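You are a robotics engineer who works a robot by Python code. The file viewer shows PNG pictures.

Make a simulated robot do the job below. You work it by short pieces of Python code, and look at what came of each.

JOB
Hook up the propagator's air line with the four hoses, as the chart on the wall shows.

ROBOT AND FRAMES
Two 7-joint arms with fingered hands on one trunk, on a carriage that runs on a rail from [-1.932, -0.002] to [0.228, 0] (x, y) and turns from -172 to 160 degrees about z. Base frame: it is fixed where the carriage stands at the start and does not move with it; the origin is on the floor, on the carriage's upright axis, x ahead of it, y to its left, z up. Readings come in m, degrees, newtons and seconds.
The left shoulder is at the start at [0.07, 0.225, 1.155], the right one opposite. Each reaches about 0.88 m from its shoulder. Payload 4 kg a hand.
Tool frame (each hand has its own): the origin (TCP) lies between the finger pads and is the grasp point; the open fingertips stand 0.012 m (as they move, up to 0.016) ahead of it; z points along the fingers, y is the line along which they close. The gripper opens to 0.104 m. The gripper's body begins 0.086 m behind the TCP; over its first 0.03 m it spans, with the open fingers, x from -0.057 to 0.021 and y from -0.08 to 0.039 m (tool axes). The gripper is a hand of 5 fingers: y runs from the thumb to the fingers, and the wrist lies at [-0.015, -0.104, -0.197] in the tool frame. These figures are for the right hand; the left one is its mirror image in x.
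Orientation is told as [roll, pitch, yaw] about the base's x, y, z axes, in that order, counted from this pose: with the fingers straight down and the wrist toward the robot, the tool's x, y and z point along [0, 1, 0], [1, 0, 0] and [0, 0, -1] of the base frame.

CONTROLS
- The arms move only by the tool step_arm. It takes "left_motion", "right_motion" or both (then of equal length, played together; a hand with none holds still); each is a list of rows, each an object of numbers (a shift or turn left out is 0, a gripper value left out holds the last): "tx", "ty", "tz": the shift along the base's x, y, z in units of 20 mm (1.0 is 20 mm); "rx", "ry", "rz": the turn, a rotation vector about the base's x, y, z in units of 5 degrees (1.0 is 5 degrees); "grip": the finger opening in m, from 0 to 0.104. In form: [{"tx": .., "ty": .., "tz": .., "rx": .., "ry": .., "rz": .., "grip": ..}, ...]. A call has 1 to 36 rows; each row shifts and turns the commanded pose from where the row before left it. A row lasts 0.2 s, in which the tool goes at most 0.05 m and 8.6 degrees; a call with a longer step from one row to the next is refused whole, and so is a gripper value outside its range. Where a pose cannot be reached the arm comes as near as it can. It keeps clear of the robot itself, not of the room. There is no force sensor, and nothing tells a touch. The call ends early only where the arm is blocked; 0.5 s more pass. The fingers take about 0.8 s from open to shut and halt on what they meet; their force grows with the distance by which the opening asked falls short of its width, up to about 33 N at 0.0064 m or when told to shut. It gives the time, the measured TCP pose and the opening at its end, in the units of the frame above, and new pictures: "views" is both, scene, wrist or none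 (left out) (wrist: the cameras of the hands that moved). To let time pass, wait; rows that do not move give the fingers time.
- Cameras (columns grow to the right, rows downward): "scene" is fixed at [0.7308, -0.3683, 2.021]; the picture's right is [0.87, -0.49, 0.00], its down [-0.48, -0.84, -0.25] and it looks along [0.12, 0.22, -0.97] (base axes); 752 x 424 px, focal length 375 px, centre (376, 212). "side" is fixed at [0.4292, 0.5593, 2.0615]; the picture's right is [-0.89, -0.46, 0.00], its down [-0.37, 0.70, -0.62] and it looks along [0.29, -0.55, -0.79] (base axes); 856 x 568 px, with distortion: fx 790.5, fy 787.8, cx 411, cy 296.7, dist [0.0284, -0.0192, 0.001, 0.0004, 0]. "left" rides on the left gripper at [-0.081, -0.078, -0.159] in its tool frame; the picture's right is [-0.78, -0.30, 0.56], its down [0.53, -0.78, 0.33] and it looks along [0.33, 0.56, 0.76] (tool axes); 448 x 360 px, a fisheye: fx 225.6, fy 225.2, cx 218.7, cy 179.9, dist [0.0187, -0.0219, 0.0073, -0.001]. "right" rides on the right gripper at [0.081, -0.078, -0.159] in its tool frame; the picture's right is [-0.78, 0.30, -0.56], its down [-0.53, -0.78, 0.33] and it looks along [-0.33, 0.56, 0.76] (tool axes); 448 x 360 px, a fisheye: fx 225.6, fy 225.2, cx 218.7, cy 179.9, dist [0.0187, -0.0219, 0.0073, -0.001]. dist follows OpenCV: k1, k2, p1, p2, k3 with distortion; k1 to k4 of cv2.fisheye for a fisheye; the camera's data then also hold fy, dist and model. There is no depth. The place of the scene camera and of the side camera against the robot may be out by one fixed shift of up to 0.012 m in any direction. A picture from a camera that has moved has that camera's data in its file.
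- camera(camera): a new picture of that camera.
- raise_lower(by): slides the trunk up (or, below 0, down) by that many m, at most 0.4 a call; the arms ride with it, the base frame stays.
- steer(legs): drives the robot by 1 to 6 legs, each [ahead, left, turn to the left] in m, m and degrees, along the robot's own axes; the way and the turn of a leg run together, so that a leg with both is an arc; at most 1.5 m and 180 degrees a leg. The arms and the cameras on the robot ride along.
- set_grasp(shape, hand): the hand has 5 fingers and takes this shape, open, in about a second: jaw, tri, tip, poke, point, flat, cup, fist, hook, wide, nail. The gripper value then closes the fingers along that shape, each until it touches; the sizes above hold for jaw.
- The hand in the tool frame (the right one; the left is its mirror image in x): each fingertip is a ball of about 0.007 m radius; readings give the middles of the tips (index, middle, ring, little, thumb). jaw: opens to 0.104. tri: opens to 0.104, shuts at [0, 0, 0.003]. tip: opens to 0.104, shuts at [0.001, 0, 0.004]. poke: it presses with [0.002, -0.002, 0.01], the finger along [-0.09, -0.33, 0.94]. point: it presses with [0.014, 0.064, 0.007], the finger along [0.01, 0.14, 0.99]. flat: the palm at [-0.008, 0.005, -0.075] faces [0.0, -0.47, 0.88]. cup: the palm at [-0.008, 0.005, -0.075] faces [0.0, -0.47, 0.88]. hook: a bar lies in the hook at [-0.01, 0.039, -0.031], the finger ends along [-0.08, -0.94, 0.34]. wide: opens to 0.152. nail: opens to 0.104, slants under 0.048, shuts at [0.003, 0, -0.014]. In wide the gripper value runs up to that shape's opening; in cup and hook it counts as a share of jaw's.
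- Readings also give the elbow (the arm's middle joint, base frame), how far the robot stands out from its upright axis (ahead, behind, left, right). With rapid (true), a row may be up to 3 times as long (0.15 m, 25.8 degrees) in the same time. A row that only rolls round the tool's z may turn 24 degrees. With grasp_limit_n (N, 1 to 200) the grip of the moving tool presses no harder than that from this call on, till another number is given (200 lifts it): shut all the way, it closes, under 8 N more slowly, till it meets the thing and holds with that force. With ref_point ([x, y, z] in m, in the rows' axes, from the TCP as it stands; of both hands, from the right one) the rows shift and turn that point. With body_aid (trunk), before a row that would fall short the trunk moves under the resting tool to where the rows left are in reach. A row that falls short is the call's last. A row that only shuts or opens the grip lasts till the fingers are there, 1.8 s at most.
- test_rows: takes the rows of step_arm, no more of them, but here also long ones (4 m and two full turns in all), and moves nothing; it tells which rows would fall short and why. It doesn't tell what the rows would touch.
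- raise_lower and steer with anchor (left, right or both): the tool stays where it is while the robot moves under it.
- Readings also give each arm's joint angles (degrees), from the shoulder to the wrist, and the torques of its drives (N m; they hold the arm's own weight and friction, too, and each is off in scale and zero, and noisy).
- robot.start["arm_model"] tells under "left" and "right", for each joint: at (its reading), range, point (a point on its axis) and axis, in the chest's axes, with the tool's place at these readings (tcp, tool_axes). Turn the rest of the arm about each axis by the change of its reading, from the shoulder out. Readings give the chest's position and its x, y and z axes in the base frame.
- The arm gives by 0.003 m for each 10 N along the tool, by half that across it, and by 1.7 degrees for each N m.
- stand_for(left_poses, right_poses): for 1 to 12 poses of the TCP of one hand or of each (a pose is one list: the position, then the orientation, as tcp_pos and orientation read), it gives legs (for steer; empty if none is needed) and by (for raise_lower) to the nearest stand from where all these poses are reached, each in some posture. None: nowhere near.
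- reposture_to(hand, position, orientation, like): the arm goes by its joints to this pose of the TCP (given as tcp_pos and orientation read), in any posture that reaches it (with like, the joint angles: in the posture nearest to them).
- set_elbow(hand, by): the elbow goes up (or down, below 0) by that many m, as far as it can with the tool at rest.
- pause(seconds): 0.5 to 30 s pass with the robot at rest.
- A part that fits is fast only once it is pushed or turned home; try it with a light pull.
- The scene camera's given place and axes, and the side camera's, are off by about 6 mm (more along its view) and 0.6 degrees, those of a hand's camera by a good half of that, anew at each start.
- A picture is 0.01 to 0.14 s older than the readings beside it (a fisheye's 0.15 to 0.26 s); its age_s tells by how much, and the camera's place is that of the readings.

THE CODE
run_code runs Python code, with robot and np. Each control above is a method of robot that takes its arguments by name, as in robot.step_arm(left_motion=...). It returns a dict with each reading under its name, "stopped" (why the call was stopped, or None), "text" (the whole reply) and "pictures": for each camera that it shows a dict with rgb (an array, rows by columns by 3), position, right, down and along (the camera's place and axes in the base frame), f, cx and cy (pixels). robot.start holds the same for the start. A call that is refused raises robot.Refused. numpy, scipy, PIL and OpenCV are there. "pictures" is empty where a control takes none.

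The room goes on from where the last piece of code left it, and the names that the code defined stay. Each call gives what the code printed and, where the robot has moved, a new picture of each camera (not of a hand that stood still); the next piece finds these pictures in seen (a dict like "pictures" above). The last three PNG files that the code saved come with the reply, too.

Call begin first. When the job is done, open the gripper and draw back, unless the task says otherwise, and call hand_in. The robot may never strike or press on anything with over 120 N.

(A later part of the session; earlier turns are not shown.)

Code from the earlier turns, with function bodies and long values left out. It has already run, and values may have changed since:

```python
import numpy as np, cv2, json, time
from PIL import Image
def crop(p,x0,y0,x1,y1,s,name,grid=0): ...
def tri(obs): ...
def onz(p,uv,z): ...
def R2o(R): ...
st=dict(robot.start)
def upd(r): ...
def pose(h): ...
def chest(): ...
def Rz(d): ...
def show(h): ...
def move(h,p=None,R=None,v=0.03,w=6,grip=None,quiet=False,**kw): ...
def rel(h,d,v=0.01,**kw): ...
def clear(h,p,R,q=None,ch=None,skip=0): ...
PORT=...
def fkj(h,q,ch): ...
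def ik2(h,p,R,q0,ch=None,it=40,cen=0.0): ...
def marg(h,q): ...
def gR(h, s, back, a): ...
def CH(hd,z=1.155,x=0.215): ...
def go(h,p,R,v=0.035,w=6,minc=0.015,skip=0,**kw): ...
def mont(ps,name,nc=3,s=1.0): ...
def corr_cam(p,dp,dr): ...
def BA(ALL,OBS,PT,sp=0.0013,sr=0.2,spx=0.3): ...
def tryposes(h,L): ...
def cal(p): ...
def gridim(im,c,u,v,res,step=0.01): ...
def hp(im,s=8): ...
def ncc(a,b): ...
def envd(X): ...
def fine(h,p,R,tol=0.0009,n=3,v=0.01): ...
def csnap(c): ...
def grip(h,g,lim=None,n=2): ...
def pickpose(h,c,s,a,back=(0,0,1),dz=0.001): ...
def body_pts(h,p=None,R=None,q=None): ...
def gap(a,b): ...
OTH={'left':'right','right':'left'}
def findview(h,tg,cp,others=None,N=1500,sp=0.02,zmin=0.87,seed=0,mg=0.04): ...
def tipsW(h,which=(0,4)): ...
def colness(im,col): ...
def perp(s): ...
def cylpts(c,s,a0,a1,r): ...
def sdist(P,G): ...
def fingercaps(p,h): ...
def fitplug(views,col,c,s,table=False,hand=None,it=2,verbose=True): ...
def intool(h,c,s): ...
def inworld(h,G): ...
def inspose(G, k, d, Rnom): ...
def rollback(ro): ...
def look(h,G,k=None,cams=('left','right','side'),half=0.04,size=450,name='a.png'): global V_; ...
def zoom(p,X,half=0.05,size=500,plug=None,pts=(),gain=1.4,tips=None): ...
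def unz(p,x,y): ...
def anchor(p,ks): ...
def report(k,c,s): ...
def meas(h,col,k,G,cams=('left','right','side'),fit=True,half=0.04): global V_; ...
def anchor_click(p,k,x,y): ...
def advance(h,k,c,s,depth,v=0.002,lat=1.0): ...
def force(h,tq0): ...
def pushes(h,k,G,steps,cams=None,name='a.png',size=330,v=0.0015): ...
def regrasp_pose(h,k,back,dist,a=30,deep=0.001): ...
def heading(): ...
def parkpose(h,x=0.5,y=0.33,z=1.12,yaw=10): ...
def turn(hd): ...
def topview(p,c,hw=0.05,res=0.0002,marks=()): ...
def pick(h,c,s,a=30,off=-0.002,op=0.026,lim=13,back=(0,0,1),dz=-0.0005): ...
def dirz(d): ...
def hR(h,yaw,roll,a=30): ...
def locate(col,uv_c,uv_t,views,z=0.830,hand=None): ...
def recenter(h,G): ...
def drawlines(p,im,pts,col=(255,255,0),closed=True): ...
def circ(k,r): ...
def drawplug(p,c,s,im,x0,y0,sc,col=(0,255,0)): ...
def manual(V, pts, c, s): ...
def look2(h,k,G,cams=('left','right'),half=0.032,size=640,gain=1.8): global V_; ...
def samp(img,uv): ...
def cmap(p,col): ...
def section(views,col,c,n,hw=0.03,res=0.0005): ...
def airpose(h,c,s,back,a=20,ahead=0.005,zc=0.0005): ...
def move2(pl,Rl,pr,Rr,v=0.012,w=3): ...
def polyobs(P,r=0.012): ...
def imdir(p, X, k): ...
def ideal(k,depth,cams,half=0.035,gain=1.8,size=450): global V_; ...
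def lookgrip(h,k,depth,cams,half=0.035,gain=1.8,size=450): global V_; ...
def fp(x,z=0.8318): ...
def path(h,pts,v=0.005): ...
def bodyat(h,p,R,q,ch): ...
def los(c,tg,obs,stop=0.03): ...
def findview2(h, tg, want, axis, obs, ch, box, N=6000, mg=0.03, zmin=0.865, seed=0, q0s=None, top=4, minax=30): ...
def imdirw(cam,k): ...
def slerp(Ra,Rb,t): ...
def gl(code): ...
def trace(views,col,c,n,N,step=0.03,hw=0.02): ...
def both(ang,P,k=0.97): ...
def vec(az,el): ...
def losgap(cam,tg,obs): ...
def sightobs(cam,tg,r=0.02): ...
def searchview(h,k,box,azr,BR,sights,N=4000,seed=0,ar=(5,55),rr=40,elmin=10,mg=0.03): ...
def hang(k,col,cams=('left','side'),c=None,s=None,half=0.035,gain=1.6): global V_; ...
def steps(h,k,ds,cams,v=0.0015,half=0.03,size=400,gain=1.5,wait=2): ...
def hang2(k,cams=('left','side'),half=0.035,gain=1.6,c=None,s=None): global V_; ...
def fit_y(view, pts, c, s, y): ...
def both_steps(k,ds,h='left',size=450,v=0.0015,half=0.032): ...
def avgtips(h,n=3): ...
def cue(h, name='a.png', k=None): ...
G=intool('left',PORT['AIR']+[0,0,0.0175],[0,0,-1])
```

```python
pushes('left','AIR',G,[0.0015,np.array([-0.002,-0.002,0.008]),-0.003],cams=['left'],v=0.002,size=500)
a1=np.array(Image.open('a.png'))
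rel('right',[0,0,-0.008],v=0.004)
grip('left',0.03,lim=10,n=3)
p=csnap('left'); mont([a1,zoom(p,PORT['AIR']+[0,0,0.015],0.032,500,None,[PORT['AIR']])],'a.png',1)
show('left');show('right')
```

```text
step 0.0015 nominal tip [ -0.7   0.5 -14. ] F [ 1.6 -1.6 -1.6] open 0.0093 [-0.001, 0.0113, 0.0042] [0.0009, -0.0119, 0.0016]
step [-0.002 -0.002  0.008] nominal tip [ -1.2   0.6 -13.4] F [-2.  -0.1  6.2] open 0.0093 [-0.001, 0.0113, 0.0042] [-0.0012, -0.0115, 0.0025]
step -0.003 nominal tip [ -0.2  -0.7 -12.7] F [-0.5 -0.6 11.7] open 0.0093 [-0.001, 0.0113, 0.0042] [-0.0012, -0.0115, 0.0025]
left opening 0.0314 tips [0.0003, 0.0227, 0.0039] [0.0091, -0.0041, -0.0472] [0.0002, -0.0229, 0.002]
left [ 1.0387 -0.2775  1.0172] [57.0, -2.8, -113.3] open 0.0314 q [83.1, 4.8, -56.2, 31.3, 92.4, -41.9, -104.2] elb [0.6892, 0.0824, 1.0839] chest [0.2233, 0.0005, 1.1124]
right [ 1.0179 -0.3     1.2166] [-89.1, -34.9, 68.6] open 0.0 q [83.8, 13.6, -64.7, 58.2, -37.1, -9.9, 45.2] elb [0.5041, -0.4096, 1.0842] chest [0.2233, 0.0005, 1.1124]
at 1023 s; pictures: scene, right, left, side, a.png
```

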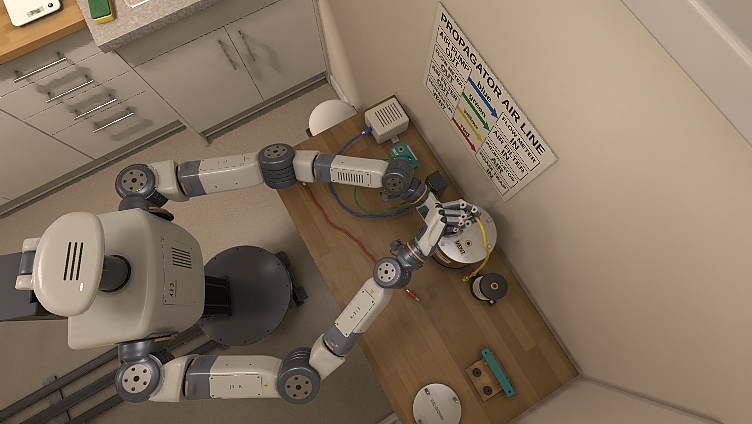

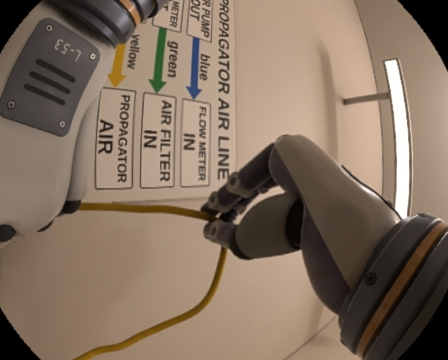

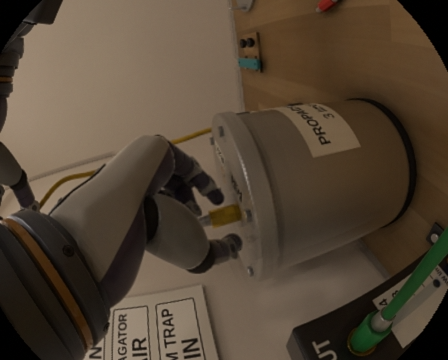

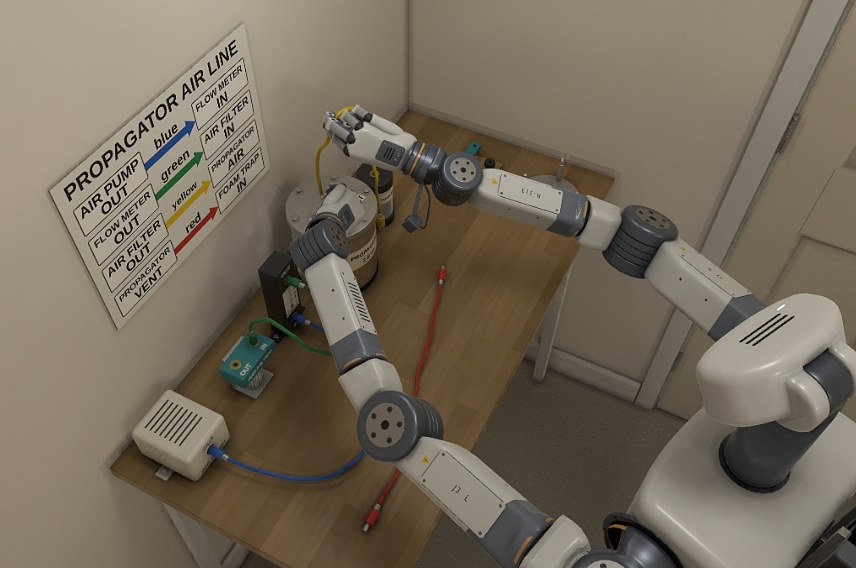

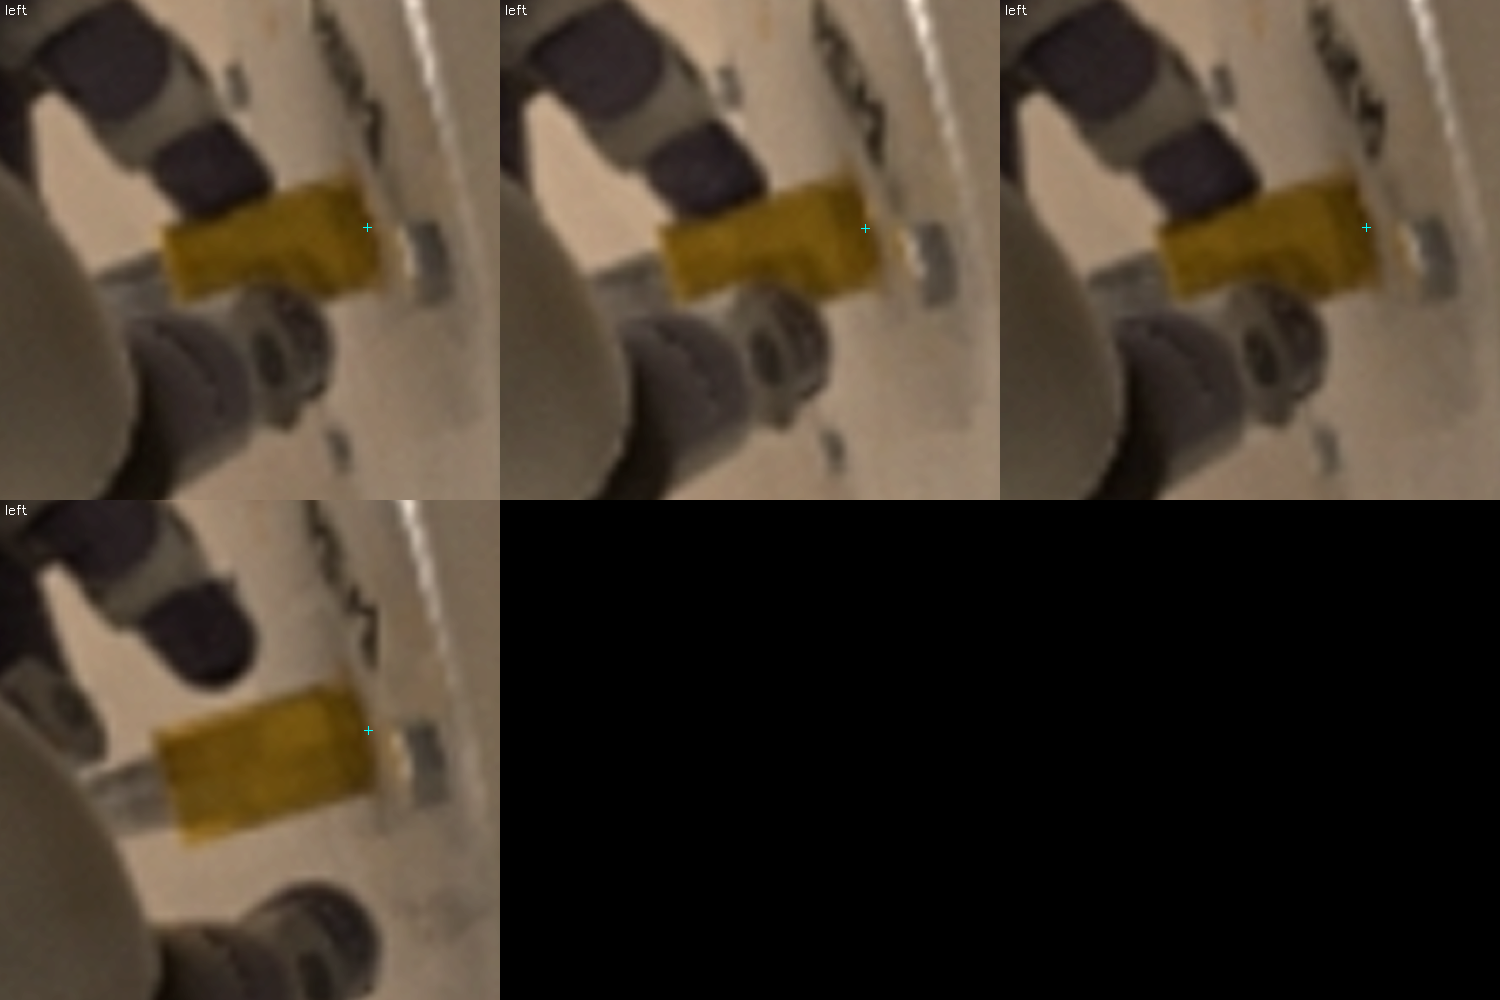

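```python
p,R=pose('left')
def chk(h,p,R,q0=None,ch=None):
    q,e=ik2(h,np.array(p,float),R,st[h+'_joint angles'] if q0 is None else q0,ch,cen=0.3)
    B=body_pts(h,np.array(p,float),R,q) if ch is None else bodyat(h,np.array(p,float),R,q,ch)
    print(h,np.round(p,3),'e',round(e,4),'marg',round(marg(h,q)),'q',np.round(q),'clear',clear(h,np.array(p,float),R,q,ch,skip=2),'gap',round(gap(B,body_pts(OTH[h])),3)); return q
for d in ([-0.03,0.015,0.008],[-0.08,0.06,0.02],[-0.14,0.16,0.04],[-0.22,0.30,0.06]):
    chk('left',p+d,R)
move('left',p+[-0.03,0.015,0.008],R,v=0.006,quiet=True)
go('left',p+[-0.08,0.06,0.02],R,v=0.015,minc=0.005,skip=2,quiet=True)
go('left',p+[-0.14,0.16,0.04],R,v=0.025,minc=0.005)
```

```text
left [ 1.009 -0.262  1.025] e 0.0 marg 36 q [ 80.  13. -58.  51.  84. -42. -89.] clear (0.024, 'prop', 2) gap 0.04
left [ 0.959 -0.218  1.037] e 0.0 marg 49 q [ 78.  26. -62.  75.  77. -42. -71.] clear (0.06, 'prop', 2) gap 0.022
left [ 0.899 -0.118  1.057] e 0.0 marg 45 q [ 76.  45. -60.  99.  78. -45. -62.] clear (0.153, 'meter', 16) gap 0.08
left [0.819 0.022 1.077] e 0.0 marg 23 q [ 70.  74. -52. 121.  95. -43. -67.] clear (0.241, 'table', 14) gap 0.228
left [ 0.8985 -0.12    1.0595] [57.0, -2.5, -113.6] open 0.0314 q [75.7, 45.3, -60.7, 99.0, 77.9, -44.3, -61.8] elb [0.6741, 0.3164, 1.0662] chest [0.2227, 0.001, 1.118]
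   err mm [-0.2 -2.5  2.3] deg [ 0.28 -0.12 -0.3 ]
at 1032 s; pictures: scene, left, side
```

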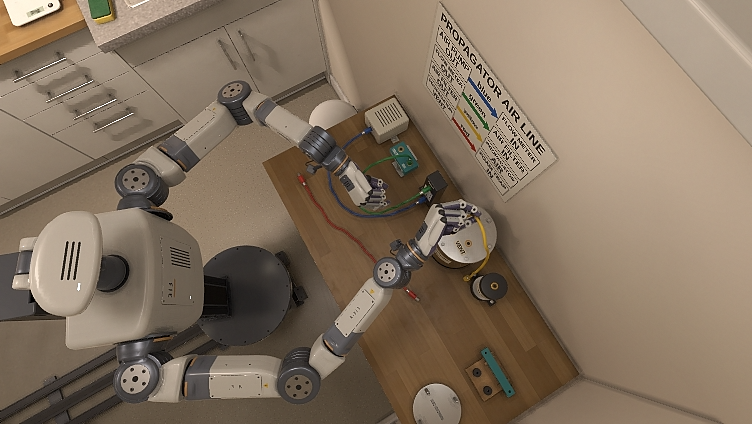

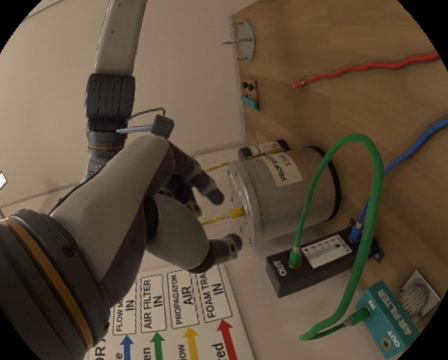

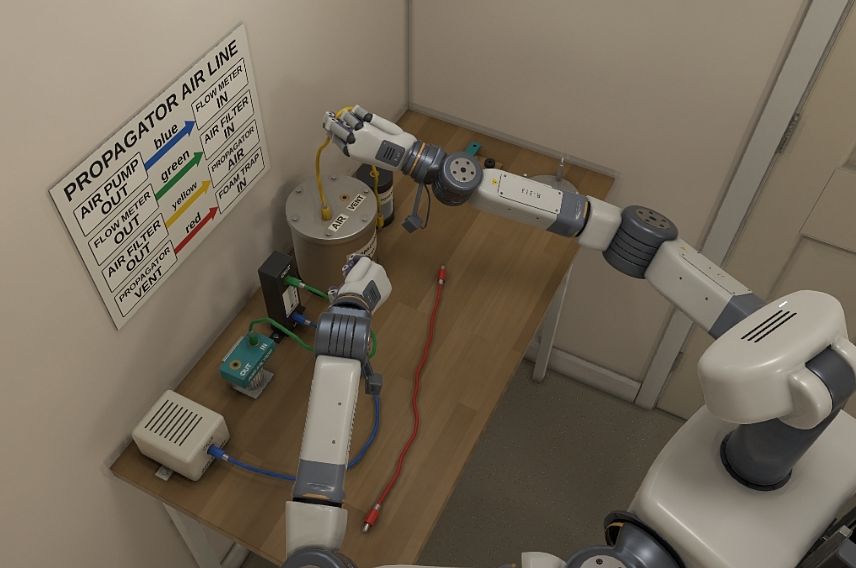

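```python
p,R=pose('left'); go('left',[0.80,0.06,1.09],R,v=0.03,quiet=True)
pr,Rr=pose('right'); TOPA=PORT['AIR']+[0,0,0.036]
print('now',np.linalg.norm(pr-TOPA))
P1=np.array([0.965,-0.338,1.182]); R1=Rz(-25)@Rr
print(np.linalg.norm(P1-TOPA)); chk('right',P1,R1)
go('right',P1,R1,v=0.008,w=2)
upd(robot.pause(seconds=1))
```

```text
now 0.18268984741928262
0.17357170494933208
right [ 0.965 -0.338  1.182] e 0.0 marg 41 q [ 83.  18. -75.  75. -27. -49.  33.] clear (0.13, 'prop', 14) gap 0.222
right [ 0.9645 -0.3368  1.1822] [-89.4, -34.5, 43.6] open 0.0 q [82.0, 17.7, -74.1, 75.1, -27.5, -48.3, 31.8] elb [0.4932, -0.4276, 1.0788] chest [0.2231, 0.0004, 1.1211]
   err mm [-0.5  1.2  0.2] deg [-0.45  0.12 -0.17]
at 1039 s; pictures: scene, right, left, side
```

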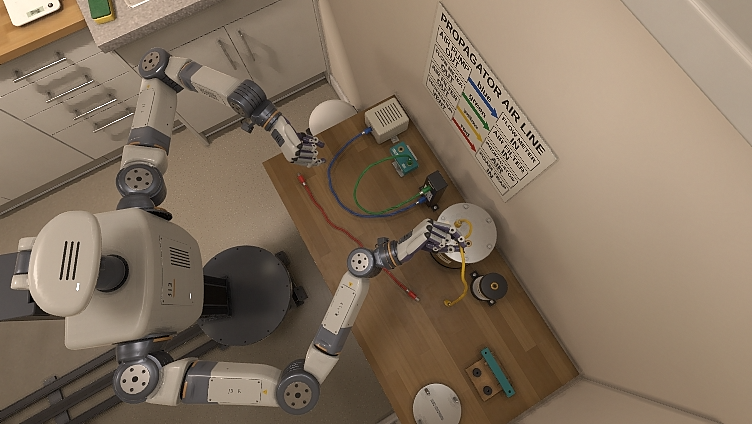

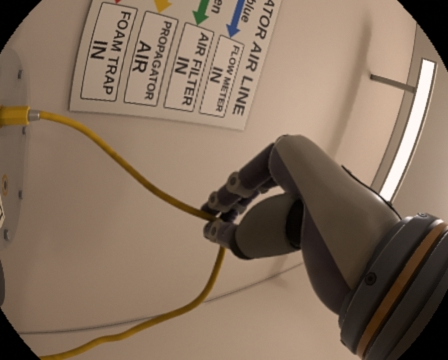

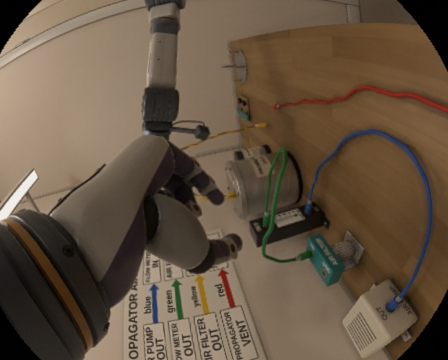

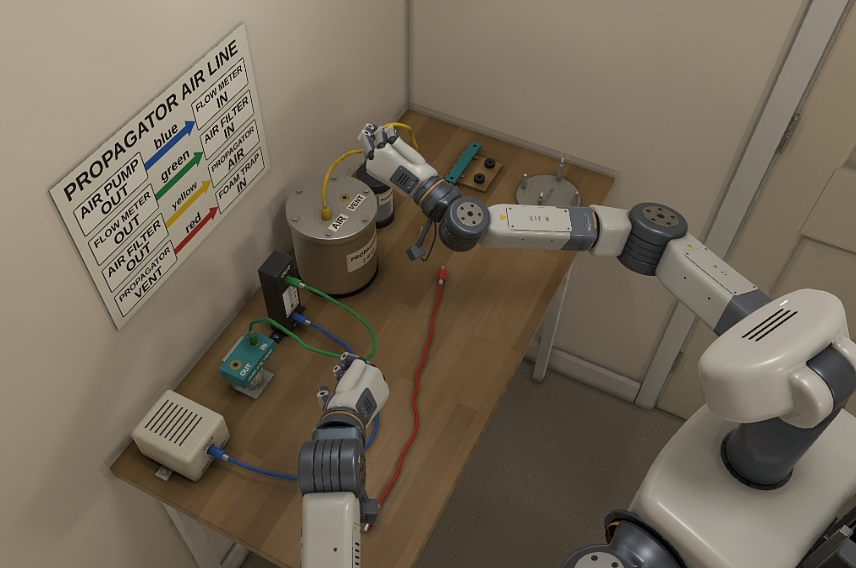

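```python
Lp=tri([(cal(seen['scene']),(447,302)),(csnap('left'),(262,125))]); print(Lp)
for yw,P in ((-45,[0.955,-0.315,1.18]),(-65,[0.95,-0.285,1.18]),(-65,[0.925,-0.25,1.14]),(-65,[0.91,-0.235,1.09])):
    print(yw,round(np.linalg.norm(P-TOPA),3),end=' '); chk('right',np.array(P),Rz(yw)@Rr)
```

```text
Traceback (most recent call last):
  File "code188", line 1, in <module>
    Lp=tri([(cal(seen['scene']),(447,302)),(csnap('left'),(262,125))]); print(Lp)
             ~~~^^^^^^^^^^^^^^^
  File "code14", line 5, in cal
    if p['cam'] in('left','right'): q.update(vcam(p['cam'],p['tp'],p['tR']));
       ~^^^^^^^
KeyError: 'cam'
at 1039 s; pictures: none, as the robot has not moved
```

```python
Lp=tri([(csnap('scene'),(447,302)),(csnap('left'),(262,125))]); print(Lp)
for yw,P in ((-45,[0.955,-0.315,1.18]),(-65,[0.95,-0.285,1.18]),(-65,[0.925,-0.25,1.14]),(-65,[0.91,-0.235,1.09])):
    print(yw,round(np.linalg.norm(P-TOPA),3),end=' '); chk('right',np.array(P),Rz(yw)@Rr)
```

```text
(array([ 0.9261, -0.4573,  0.845 ]), [array([-0.3,  0.3]), array([0. , 0.4])])
-45 0.17 right [ 0.955 -0.315  1.18 ] e 0.0 marg 26 q [ 81.   3. -71.  64. -33. -69.  24.] clear (0.129, 'prop', 14) gap 0.137
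-65 0.17 right [ 0.95  -0.285  1.18 ] e 0.0 marg 5 q [ 87. -18. -74.  32. -35. -81.  26.] clear (0.107, 'meter', 14) gap 0.077
-65 0.157 right [ 0.925 -0.25   1.14 ] e 0.0 marg 6 q [ 80. -17. -73.  42. -41. -89.  24.] clear (0.124, 'meter', 14) gap 0.029
-65 0.147 right [ 0.91  -0.235  1.09 ] e 0.0 marg 6 q [ 73. -17. -72.  45. -47. -91.  25.] clear (0.112, 'prop', 2) gap 0.021
at 1039 s; pictures: none, as the robot has not moved
```

```python
R1=Rz(-35)@Rr
chk('right',np.array([0.99,-0.31,1.155]),R1)
go('right',[0.99,-0.31,1.155],R1,v=0.006,w=2,quiet=True)
p=csnap('scene'); a=crop(p,390,210,530,350,4,None)
go('right',[0.975,-0.32,1.115],R1,v=0.006,w=2)
p=csnap('scene'); b=crop(p,390,210,530,350,4,None); mont([a,b],'a.png',2)
```

```text
right [ 0.99  -0.31   1.155] e 0.0 marg 27 q [ 80.   4. -72.  60. -35. -56.  31.] clear (0.105, 'prop', 14) gap 0.163
right [ 0.9746 -0.3215  1.1158] [-89.0, -34.9, 33.3] open 0.0 q [77.8, 8.5, -77.0, 65.6, -35.2, -59.7, 35.4] elb [0.5147, -0.3768, 1.0513] chest [0.2231, 0.0001, 1.1167]
   err mm [-0.4 -1.5  0.8] deg [ 0.07  0.05 -0.24]
at 1044 s; pictures: scene, right, side, a.png
```

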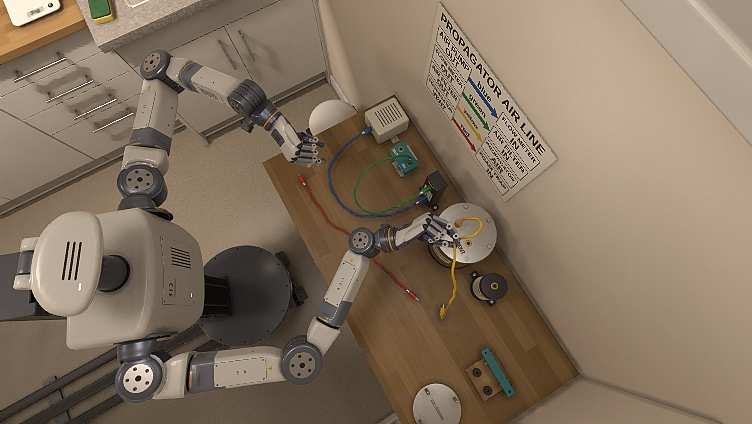

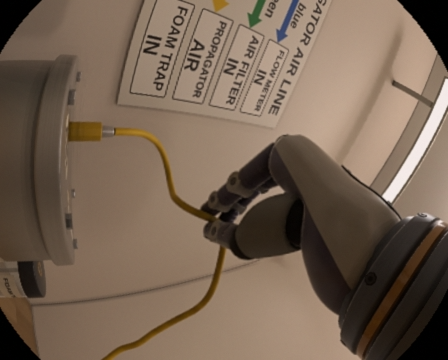

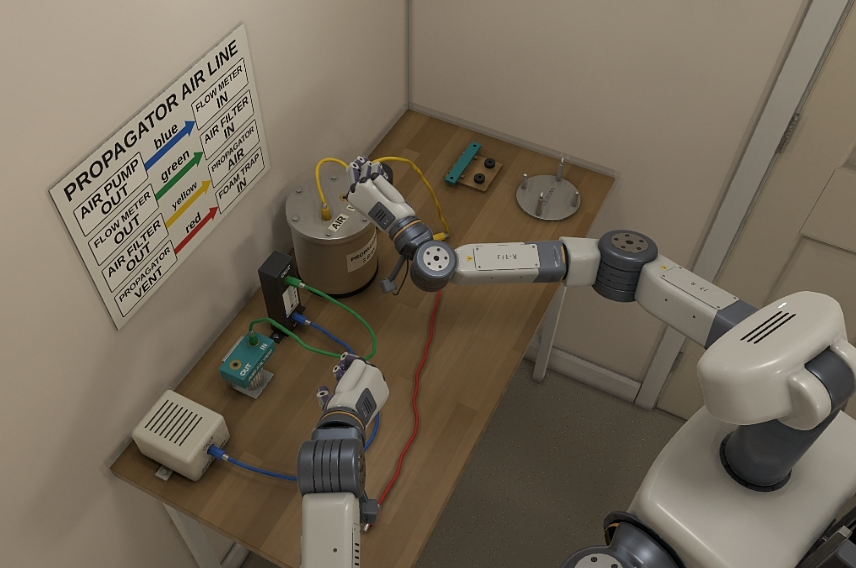

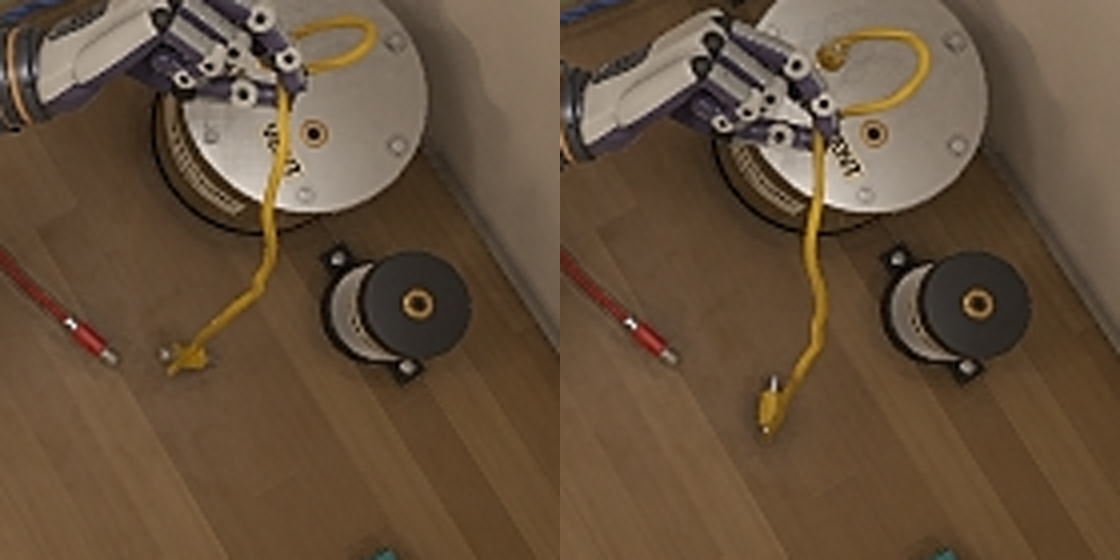

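```python
P2=np.array([0.93,-0.345,1.075]); print(np.linalg.norm(P2-TOPA)); chk('right',P2,R1)
go('right',P2,R1,v=0.008,w=2,quiet=True)
p=csnap('scene'); a=crop(p,370,210,530,370,4,None)
grip('right',0.05,lim=10,n=4)
p=csnap('scene'); b=crop(p,370,210,530,370,4,None); mont([a,b],'a.png',2)
```

```text
0.13254344639026763
right [ 0.93  -0.345  1.075] e 0.0 marg 39 q [ 69.  16. -72.  79. -41. -61.  33.] clear (0.081, 'prop', 16) gap 0.205
right opening 0.0505 tips [0.0089, 0.0322, 0.0043] [-0.009, 0.0317, 0.0042] [-0.0001, -0.0327, 0.0035]
at 1049 s; pictures: scene, right, side, a.png
```

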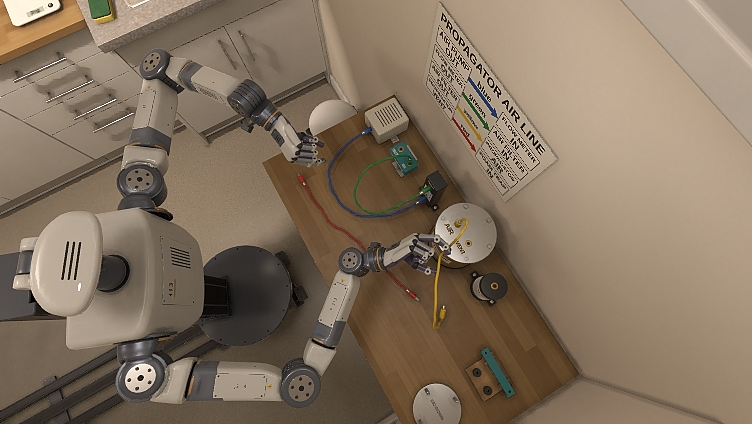

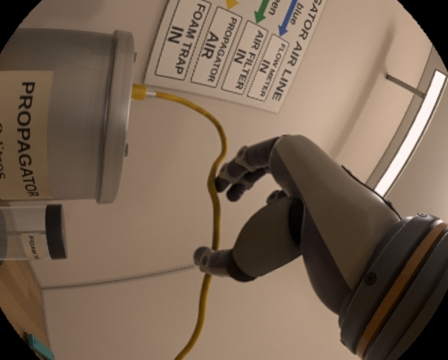

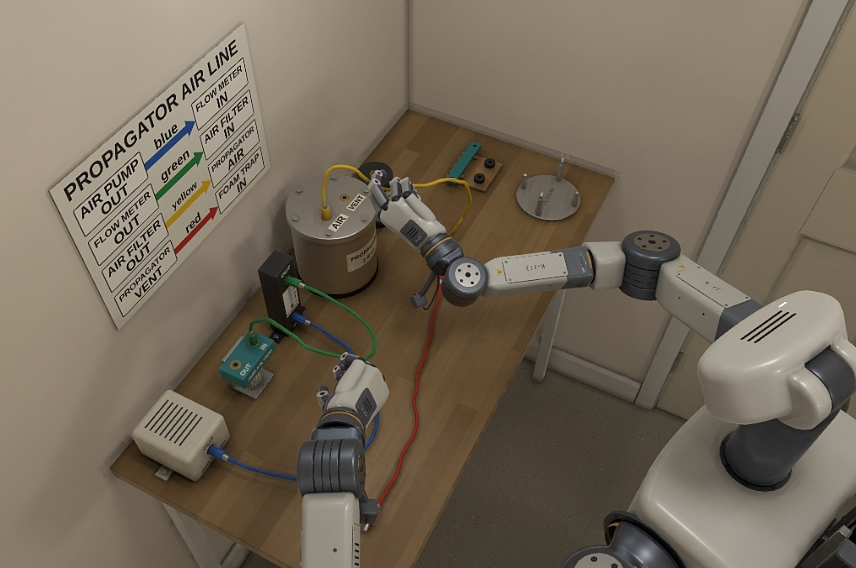

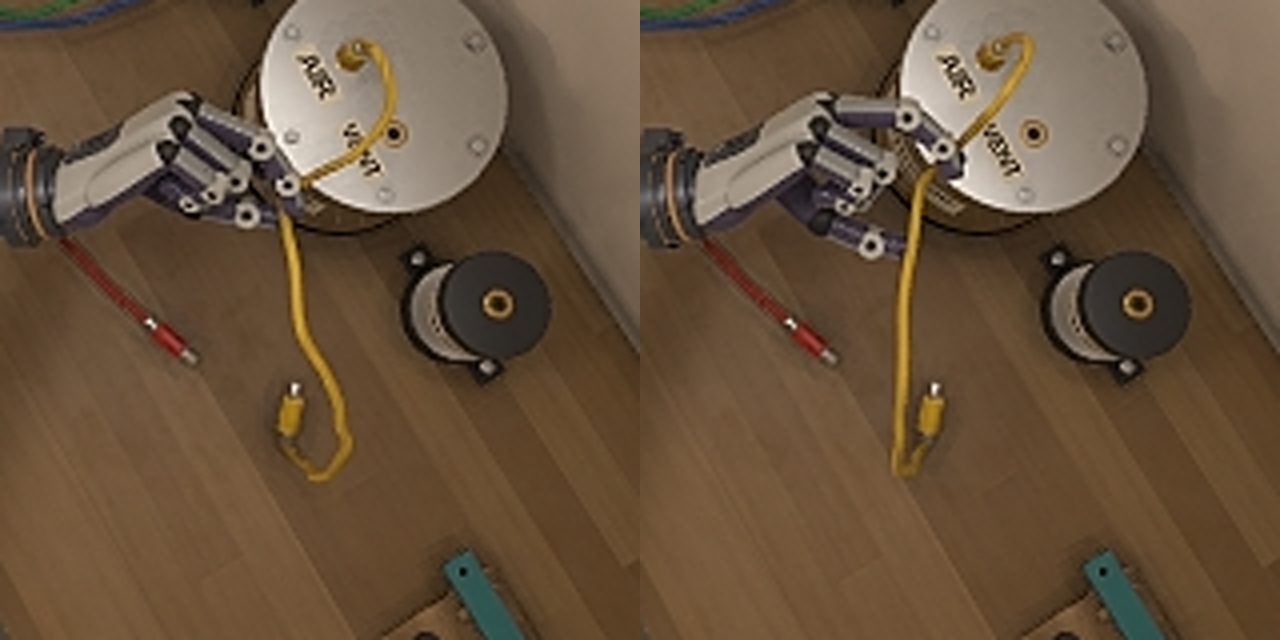

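```python
p,R=pose('right')
move('right',p-R[:,2]*0.012+[0,0,-0.025],R,v=0.005,quiet=True)
move('right',p-R[:,2]*0.07+[0,0,-0.035],R,v=0.008)
upd(robot.pause(seconds=1))
```

```text
right [ 0.8895 -0.287   1.0424] [-88.9, -35.0, 33.7] open 0.0501 q [67.2, 15.6, -80.3, 87.0, -41.8, -73.6, 33.6] elb [0.4746, -0.4089, 0.9962] chest [0.2238, 0.0014, 1.1196]
   err mm [-0.4  1.7 -0.3] deg [0. 0. 0.]
at 1054 s; pictures: scene, right, side
```

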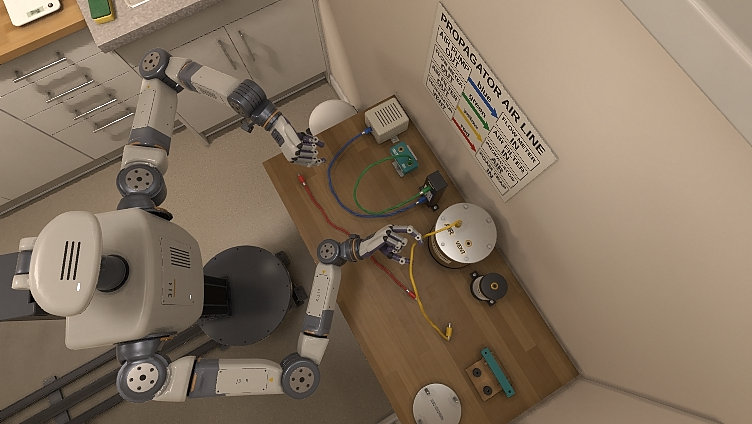

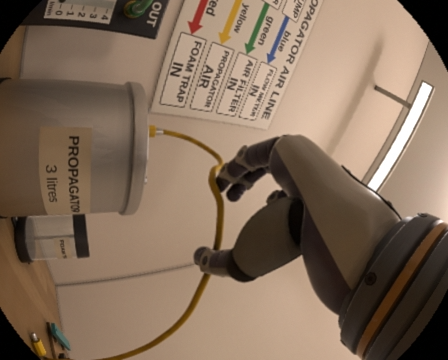

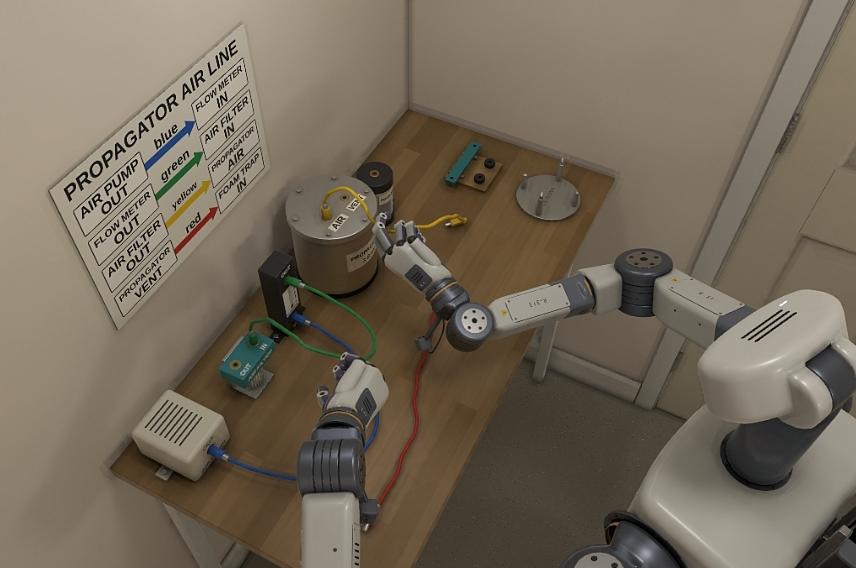

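```python
p,R=pose('right')
P=p-R[:,2]*0.06+[0,0,-0.02]; chk('right',P,R)
move('right',P,R,v=0.01)
upd(robot.pause(seconds=1))
```

```text
right [ 0.856 -0.238  1.023] e 0.0 marg 33 q [ 55.  10. -71.  92. -52. -74.  24.] clear (0.053, 'table', 14) gap 0.149
right [ 0.8559 -0.2379  1.0236] [-88.8, -35.0, 33.8] open 0.0504 q [64.1, 12.2, -82.5, 92.2, -44.5, -81.5, 30.1] elb [0.4793, -0.3889, 0.9766] chest [0.2239, 0.0014, 1.1192]
   err mm [0.  0.4 0.9] deg [0.07 0.05 0.16]
at 1057 s; pictures: scene, right, side
```

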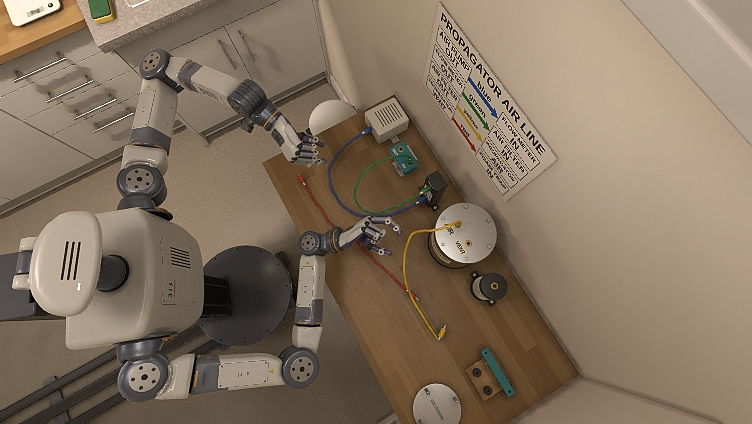

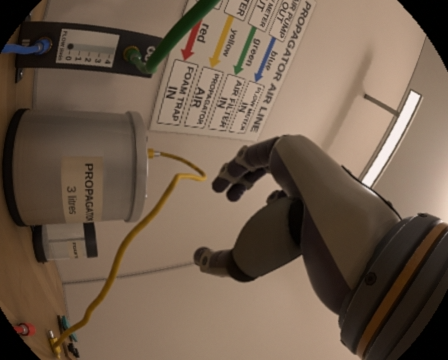

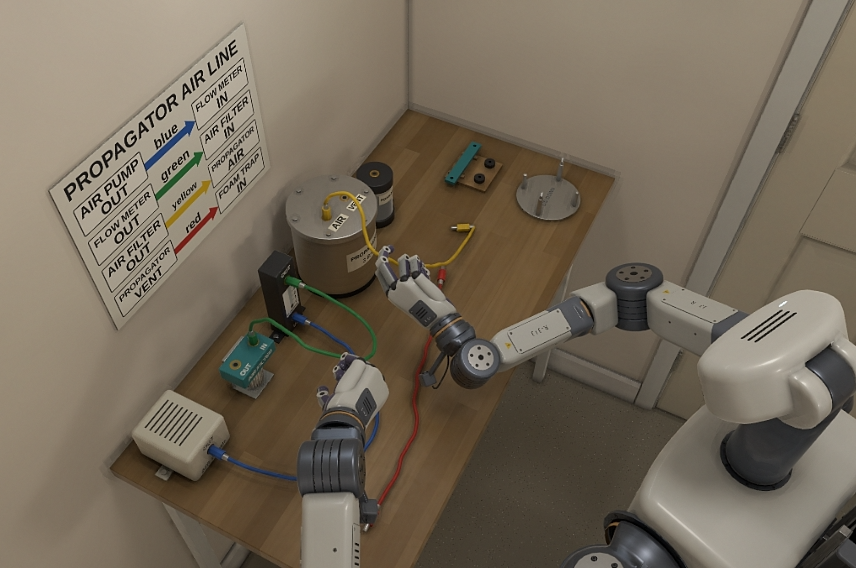

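```python
Vw=[csnap(c) for c in ('scene','side','right')]
print(tri([(Vw[0],(439,339)),(Vw[1],(473,228))]))
a=onz(Vw[0],(439,339),0.83); print(a, onz(Vw[0],(443,329),0.83))
c0=tri([(Vw[0],(432,328)),(Vw[1],(466,241))])[0]; print(c0)
Py=trace(Vw,'yellow',c0,vec(95,25),10,step=0.03,hw=0.018)
ims=[zoom(p,Py[4],0.22,600,None,list(Py)) for p in Vw]; mont(ims,'a.png',3)
```

```text
(array([ 0.8507, -0.539 ,  0.8206]), [array([-0.1,  0.1]), array([-0.3, -0. ])])
[ 0.8503 -0.5375  0.83  ] [ 0.8763 -0.5192  0.83  ]
[ 0.8496 -0.5018  0.8162]
0 [ 0.85   -0.5082  0.83  ] 0.4
1 [ 0.8463 -0.4789  0.8376] 0.48
2 [ 0.8445 -0.4494  0.8435] 0.5
3 [ 0.8444 -0.4199  0.8491] 0.45
4 [ 0.8451 -0.3913  0.8593] 0.37
5 [ 0.8467 -0.3654  0.876 ] 0.43
6 [ 0.8491 -0.3419  0.8948] 0.5
7 [ 0.8573 -0.3183  0.9123] 0.17
8 [ 0.8685 -0.2954  0.9286] 0.16
9 [ 0.8856 -0.2745  0.9431] 0.32
at 1057 s; pictures: a.png
```

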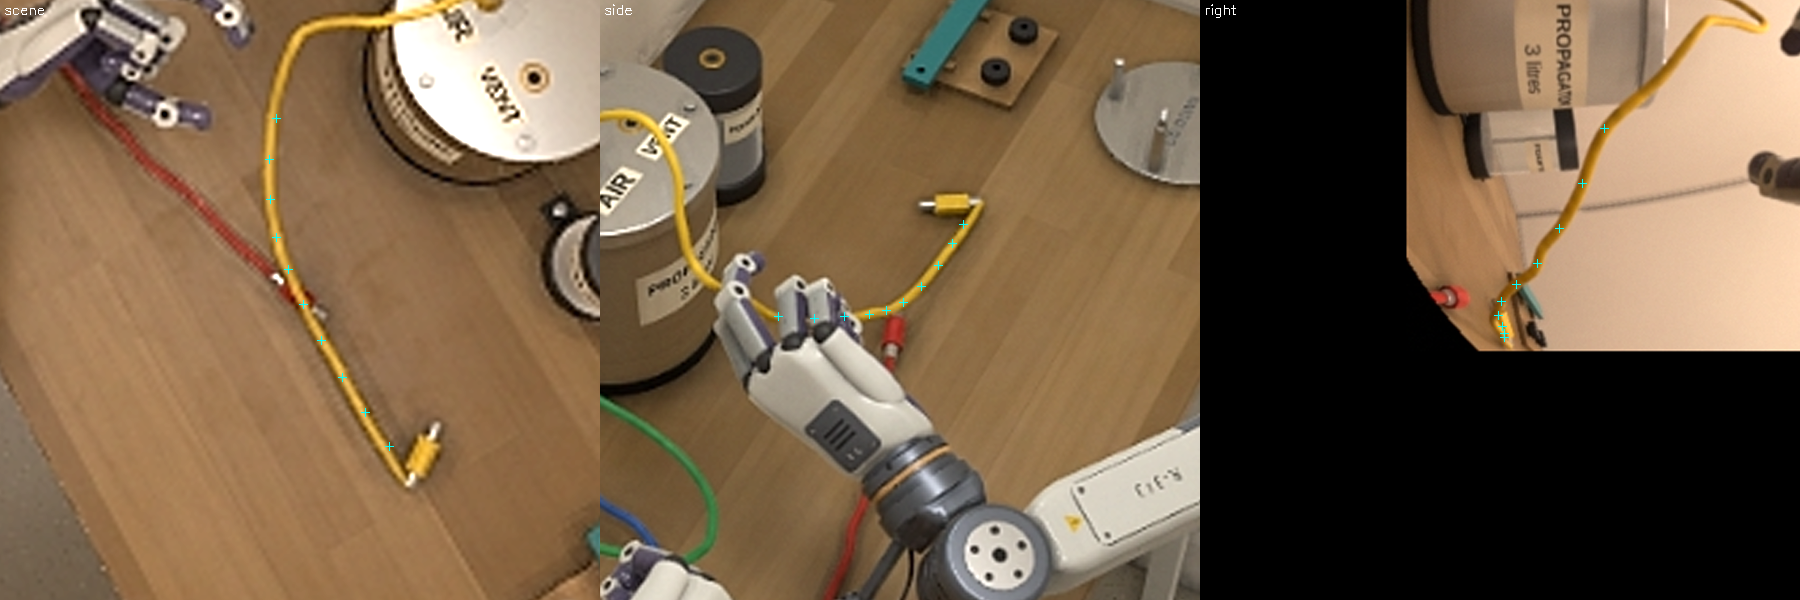

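```python
cH=Py[6].copy(); sH=Py[5]-Py[7]; sH/=np.linalg.norm(sH); print(sH)
for az,el in ((180,0),(180,20),(180,40),(200,30),(220,40),(240,50),(270,55)):
    pH,RH=airpose('right',cH,sH,vec(az,el),a=0,ahead=0,zc=0.003)
    print(az,el,np.round(R2o(RH)),'z',np.round(RH[:,2],2),'y',np.round(RH[:,1],2),end=' '); chk('right',pH,RH)
print()
for hd in (-20,-10,0,10):
    ch=CH(hd,1.12,0.223); print('hd',hd)
    for az,a in ((190,0),(200,20),(215,20),(215,35)):
        R=gR('right',[0,0,-1],dirz(az),a); P=PORT['fOUT']+[0,0,0.27]+dirz(az)*(-0.05*a/30)
        q,e=ik2('right',P,R,[80,15,-65,60,-37,-10,45],ch,cen=0.3); print('  R',az,a,round(e,4),round(marg('right',q)),np.round(q))
    for az in (130,145,160):
        P,R=regrasp_pose('left','fOUT',dirz(az),0.02,a=30)
        q,e=ik2('left',P,R,[80,13,-58,51,84,-42,-89],ch,cen=0.3); print('  L',az,round(e,4),round(marg('left',q)),np.round(q),clear('left',P,R,q,ch,skip=2))
```

```text
[-0.1753 -0.7802 -0.6005]
180 0 [-80.  52.  90.] z [ 0.98 -0.14 -0.11] y [ 0.    0.61 -0.79] right [ 0.846 -0.342  0.895] e 0.0 marg 21 q [ 102.   36. -126.   95.   30.  -14.  -57.] clear (0.03, 'table', 3) gap 0.33
180 20 [-62.  47. 113.] z [ 0.95  0.03 -0.32] y [-0.27  0.62 -0.73] right [ 0.846 -0.342  0.896] e 0.0 marg 13 q [ 109.   32. -134.   86.  -35.   16.   16.] clear (0.041, 'table', 3) gap 0.33
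180 40 [-50.  38. 131.] z [ 0.84  0.2  -0.51] y [-0.52  0.59 -0.62] right [ 0.847 -0.343  0.896] e 0.0 marg 41 q [  94.   33. -106.   70.  -50.   51.   18.] clear (0.053, 'table', 2) gap 0.33
200 30 [-48.  36. 135.] z [ 0.8   0.24 -0.55] y [-0.57  0.58 -0.58] right [ 0.847 -0.343  0.896] e 0.0 marg 43 q [  93.   32. -104.   65.  -49.   57.   16.] clear (0.055, 'table', 2) gap 0.33
220 40 [-40.  22. 150.] z [ 0.57  0.42 -0.71] y [-0.8   0.47 -0.37] right [ 0.847 -0.343  0.897] e 0.0 marg 23 q [ 89.  14. -98.  28. -46.  92.   2.] clear (0.065, 'table', 2) gap 0.33
240 50 [-37.   9. 161.] z [ 0.32  0.53 -0.78] y [-0.93  0.33 -0.15] right [ 0.848 -0.344  0.897] e 0.06 marg 10 q [ 90.  12. -98.  27. -43. 105.   3.] clear (0.074, 'table', 2) gap 0.33
270 55 [-37.  -6. 172.] z [ 0.01  0.61 -0.79] y [-0.98  0.14  0.1 ] right [ 0.849 -0.344  0.897] e 0.114 marg 8 q [ 89.  11. -95.  27. -43. 107.   5.] clear (0.041, 'prop', 13) gap 0.33

hd -20
  R 190 0 0.1041 0 [ 99. -23. -43.   2. -49.  37.   8.]
  R 200 20 0.1119 11 [ 94. -12. -75.  27. -43.  43.  46.]
  R 215 20 0.1257 10 [ 90. -13. -63.  31. -50.  51.  39.]
  R 215 35 0.1761 12 [100. -11. -85.  27. -29.  60.  49.]
  L 130 0.0001 14 [  74.   27.  -29.   20.  101.  -89. -158.] (0.019, 'filter', 2)
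  L 145 0.0 37 [  58.   36.  -28.   53.  101.  -68. -135.] (0.019, 'filter', 2)
  L 160 0.0 59 [  55.   44.  -39.   70.   97.  -47. -113.] (0.019, 'filter', 2)
hd -10
  R 190 0 0.0 22 [ 93.  -1. -78.  41. -41.  18.  36.]
  R 200 20 0.0665 17 [ 98.  -6. -80.  27. -39.  44.  47.]
  R 215 20 0.1005 17 [ 94.  -6. -68.  27. -44.  58.  38.]
  R 215 35 0.1446 18 [102.  -5. -88.  27. -28.  62.  50.]
  L 130 0.0309 0 [  83.   11.  -37.    2.  104.  -89. -166.] (0.019, 'filter', 2)
  L 145 0.0 29 [  69.   19.  -32.   34.   98.  -71. -143.] (0.019, 'filter', 2)
  L 160 0.0 49 [  62.   26.  -41.   57.   93.  -51. -119.] (0.019, 'filter', 2)
hd 0
  R 190 0 0.0 41 [ 99.  18. -93.  60. -32.   6.  40.]
  R 200 20 0.0127 0 [102.  -8. -82.   2. -34.  56.  40.]
  R 215 20 0.0498 0 [100.  -6. -73.   2. -36.  70.  31.]
  R 215 35 0.0975 29 [104.   6. -94.  31. -26.  56.  51.]
  L 130 0.0738 19 [  74.    8.  -42.   27.  107.  -82. -153.] (0.019, 'filter', 2)
  L 145 0.0225 0 [  83.   -2.  -35.    2.  102.  -73. -160.] (0.019, 'filter', 2)
  L 160 0.0 31 [  70.    8.  -42.   37.   94.  -53. -130.] (0.019, 'filter', 2)
hd 10
  R 190 0 0.0 44 [ 106.   35. -103.   74.  -19.   -1.   33.]
  R 200 20 0.0 39 [105.  22. -96.  41. -32.  39.  52.]
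  R 215 20 0.0103 1 [102.   6. -80.   3. -32.  72.  32.]
  R 215 35 0.0622 0 [105.   3. -99.   2. -21.  77.  45.]
  L 130 0.1122 19 [  74.   -3.  -45.   27.  107.  -80. -153.] (0.019, 'filter', 2)
  L 145 0.0735 18 [  73.   -5.  -44.   27.  103.  -67. -146.] (0.019, 'filter', 2)
  L 160 0.033 16 [  72.   -7.  -43.   27.   96.  -53. -136.] (0.019, 'filter', 2)
at 1057 s; pictures: none, as the robot has not moved
```

```python
pH,RH=airpose('right',cH,sH,vec(180,38),a=0,ahead=0,zc=0.003)
p,R=pose('right')
go('right',[0.75,-0.28,1.07],Rz(25)@R,v=0.02,w=5)
pre=pH-RH[:,2]*0.15+[0,0,0.03]
qg,e=ik2('right',pre,RH,[94,33,-106,70,-50,51,18],cen=0.3); print(np.round(qg),e)
q0=np.array(st['right_joint angles'])
HOSE=(np.vstack([Py,[[0.92,-0.26,1.0],[0.97,-0.27,1.07]]]),np.full(12,0.01))
for t in np.linspace(0,1,6):
    q=q0+(qg-q0)*t; a_,B_,_,_=fkj('right',q,chest()); print(np.round(a_,3),clear('right',a_,B_,q),round(gap(body_pts('right',a_,B_,q),HOSE),3))
```

```text
right [ 0.7491 -0.2798  1.0708] [-88.7, -35.0, 58.2] open 0.0504 q [66.4, 44.8, -82.0, 126.5, -39.4, -60.5, 37.9] elb [0.3565, -0.5251, 1.0225] chest [0.224, 0.0008, 1.1173]
   err mm [-0.9  0.2  0.8] deg [ 0.04  0.07 -0.54]
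[ 97.  58. -90. 100. -64.  61.  36.] 6.521725835072802e-09
[ 0.751 -0.281  1.071] (0.106, 'table', 14) 0.161
[ 0.773 -0.245  1.091] (0.108, 'table', 14) 0.153
[ 0.78  -0.228  1.083] (0.119, 'table', 14) 0.143
[ 0.774 -0.242  1.055] (0.143, 'table', 14) 0.134
[ 0.756 -0.291  1.022] (0.171, 'table', 3) 0.126
[ 0.719 -0.37   1.   ] (0.156, 'table', 2) 0.148
at 1059 s; pictures: scene, right, side
```

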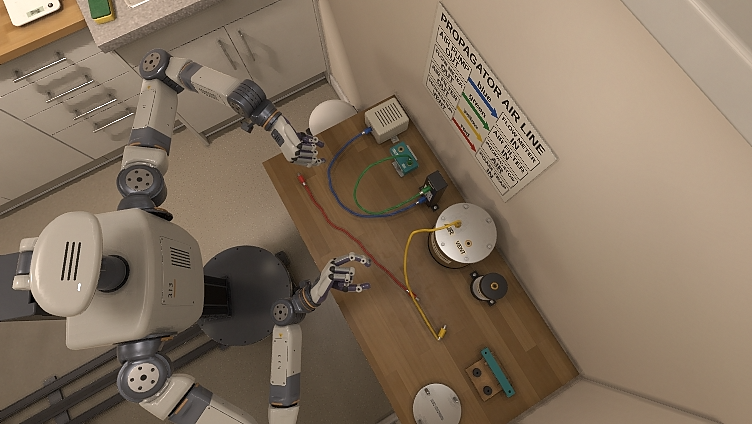

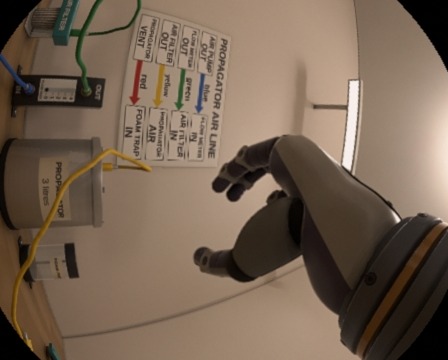

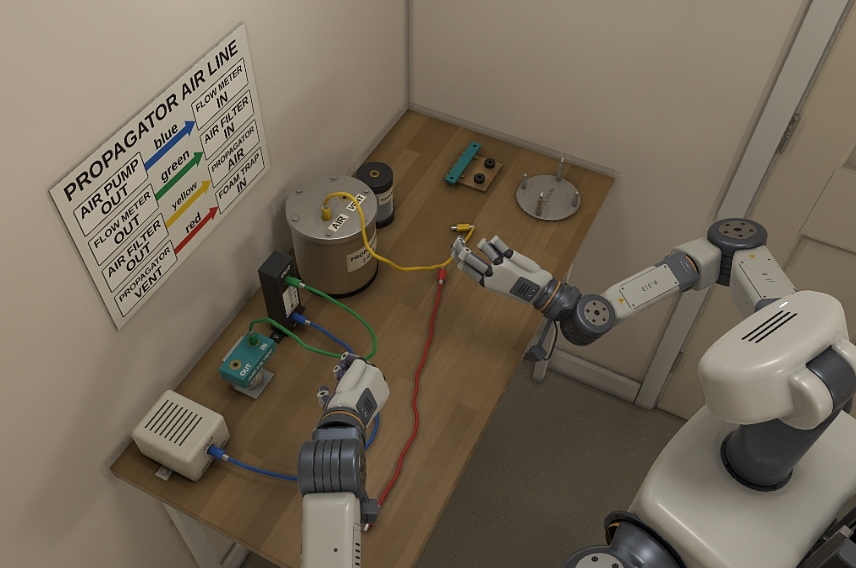

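```python
Vw=[csnap(c) for c in ('scene','side','right')]
upd(robot.reposture_to(hand='right',position=[float(x) for x in pre],orientation=[float(x) for x in R2o(RH)],like=[float(x) for x in qg])); show('right')
move('right',pH-RH[:,2]*0.07,RH,v=0.015,grip=0.036)
Vw+=[csnap('right')]
Py2=trace(Vw,'yellow',Py[4],Py[5]-Py[4],5,step=0.03,hw=0.015)
mont([zoom(p,Py2[2],0.1,450,None,list(Py2)) for p in Vw],'a.png',4)
```

```text
right [ 0.7194 -0.3703  0.9995] [-50.8, 38.9, 129.5] open 0.0504 q [95.6, 57.5, -88.4, 99.9, -64.4, 62.0, 36.1] elb [0.3061, -0.5619, 1.1385] chest [0.2248, 0.0008, 1.1181]
right [ 0.7849 -0.3555  0.9295] [-51.0, 39.4, 129.4] open 0.0366 q [88.1, 46.4, -90.0, 87.5, -67.4, 55.8, 31.1] elb [0.3652, -0.5388, 1.1115] chest [0.2245, 0.0009, 1.1181]
   err mm [-2.  0. -1.] deg [-0.05 -0.26 -0.04]
0 [ 0.8402 -0.3933  0.8628] 0.49
1 [ 0.8418 -0.368   0.8789] 0.47
2 [ 0.8443 -0.345   0.8986] 0.49
3 [ 0.8525 -0.3209  0.9156] 0.22
4 [ 0.8636 -0.2981  0.9319] 0.23
at 1064 s; pictures: scene, right, side, a.png
```

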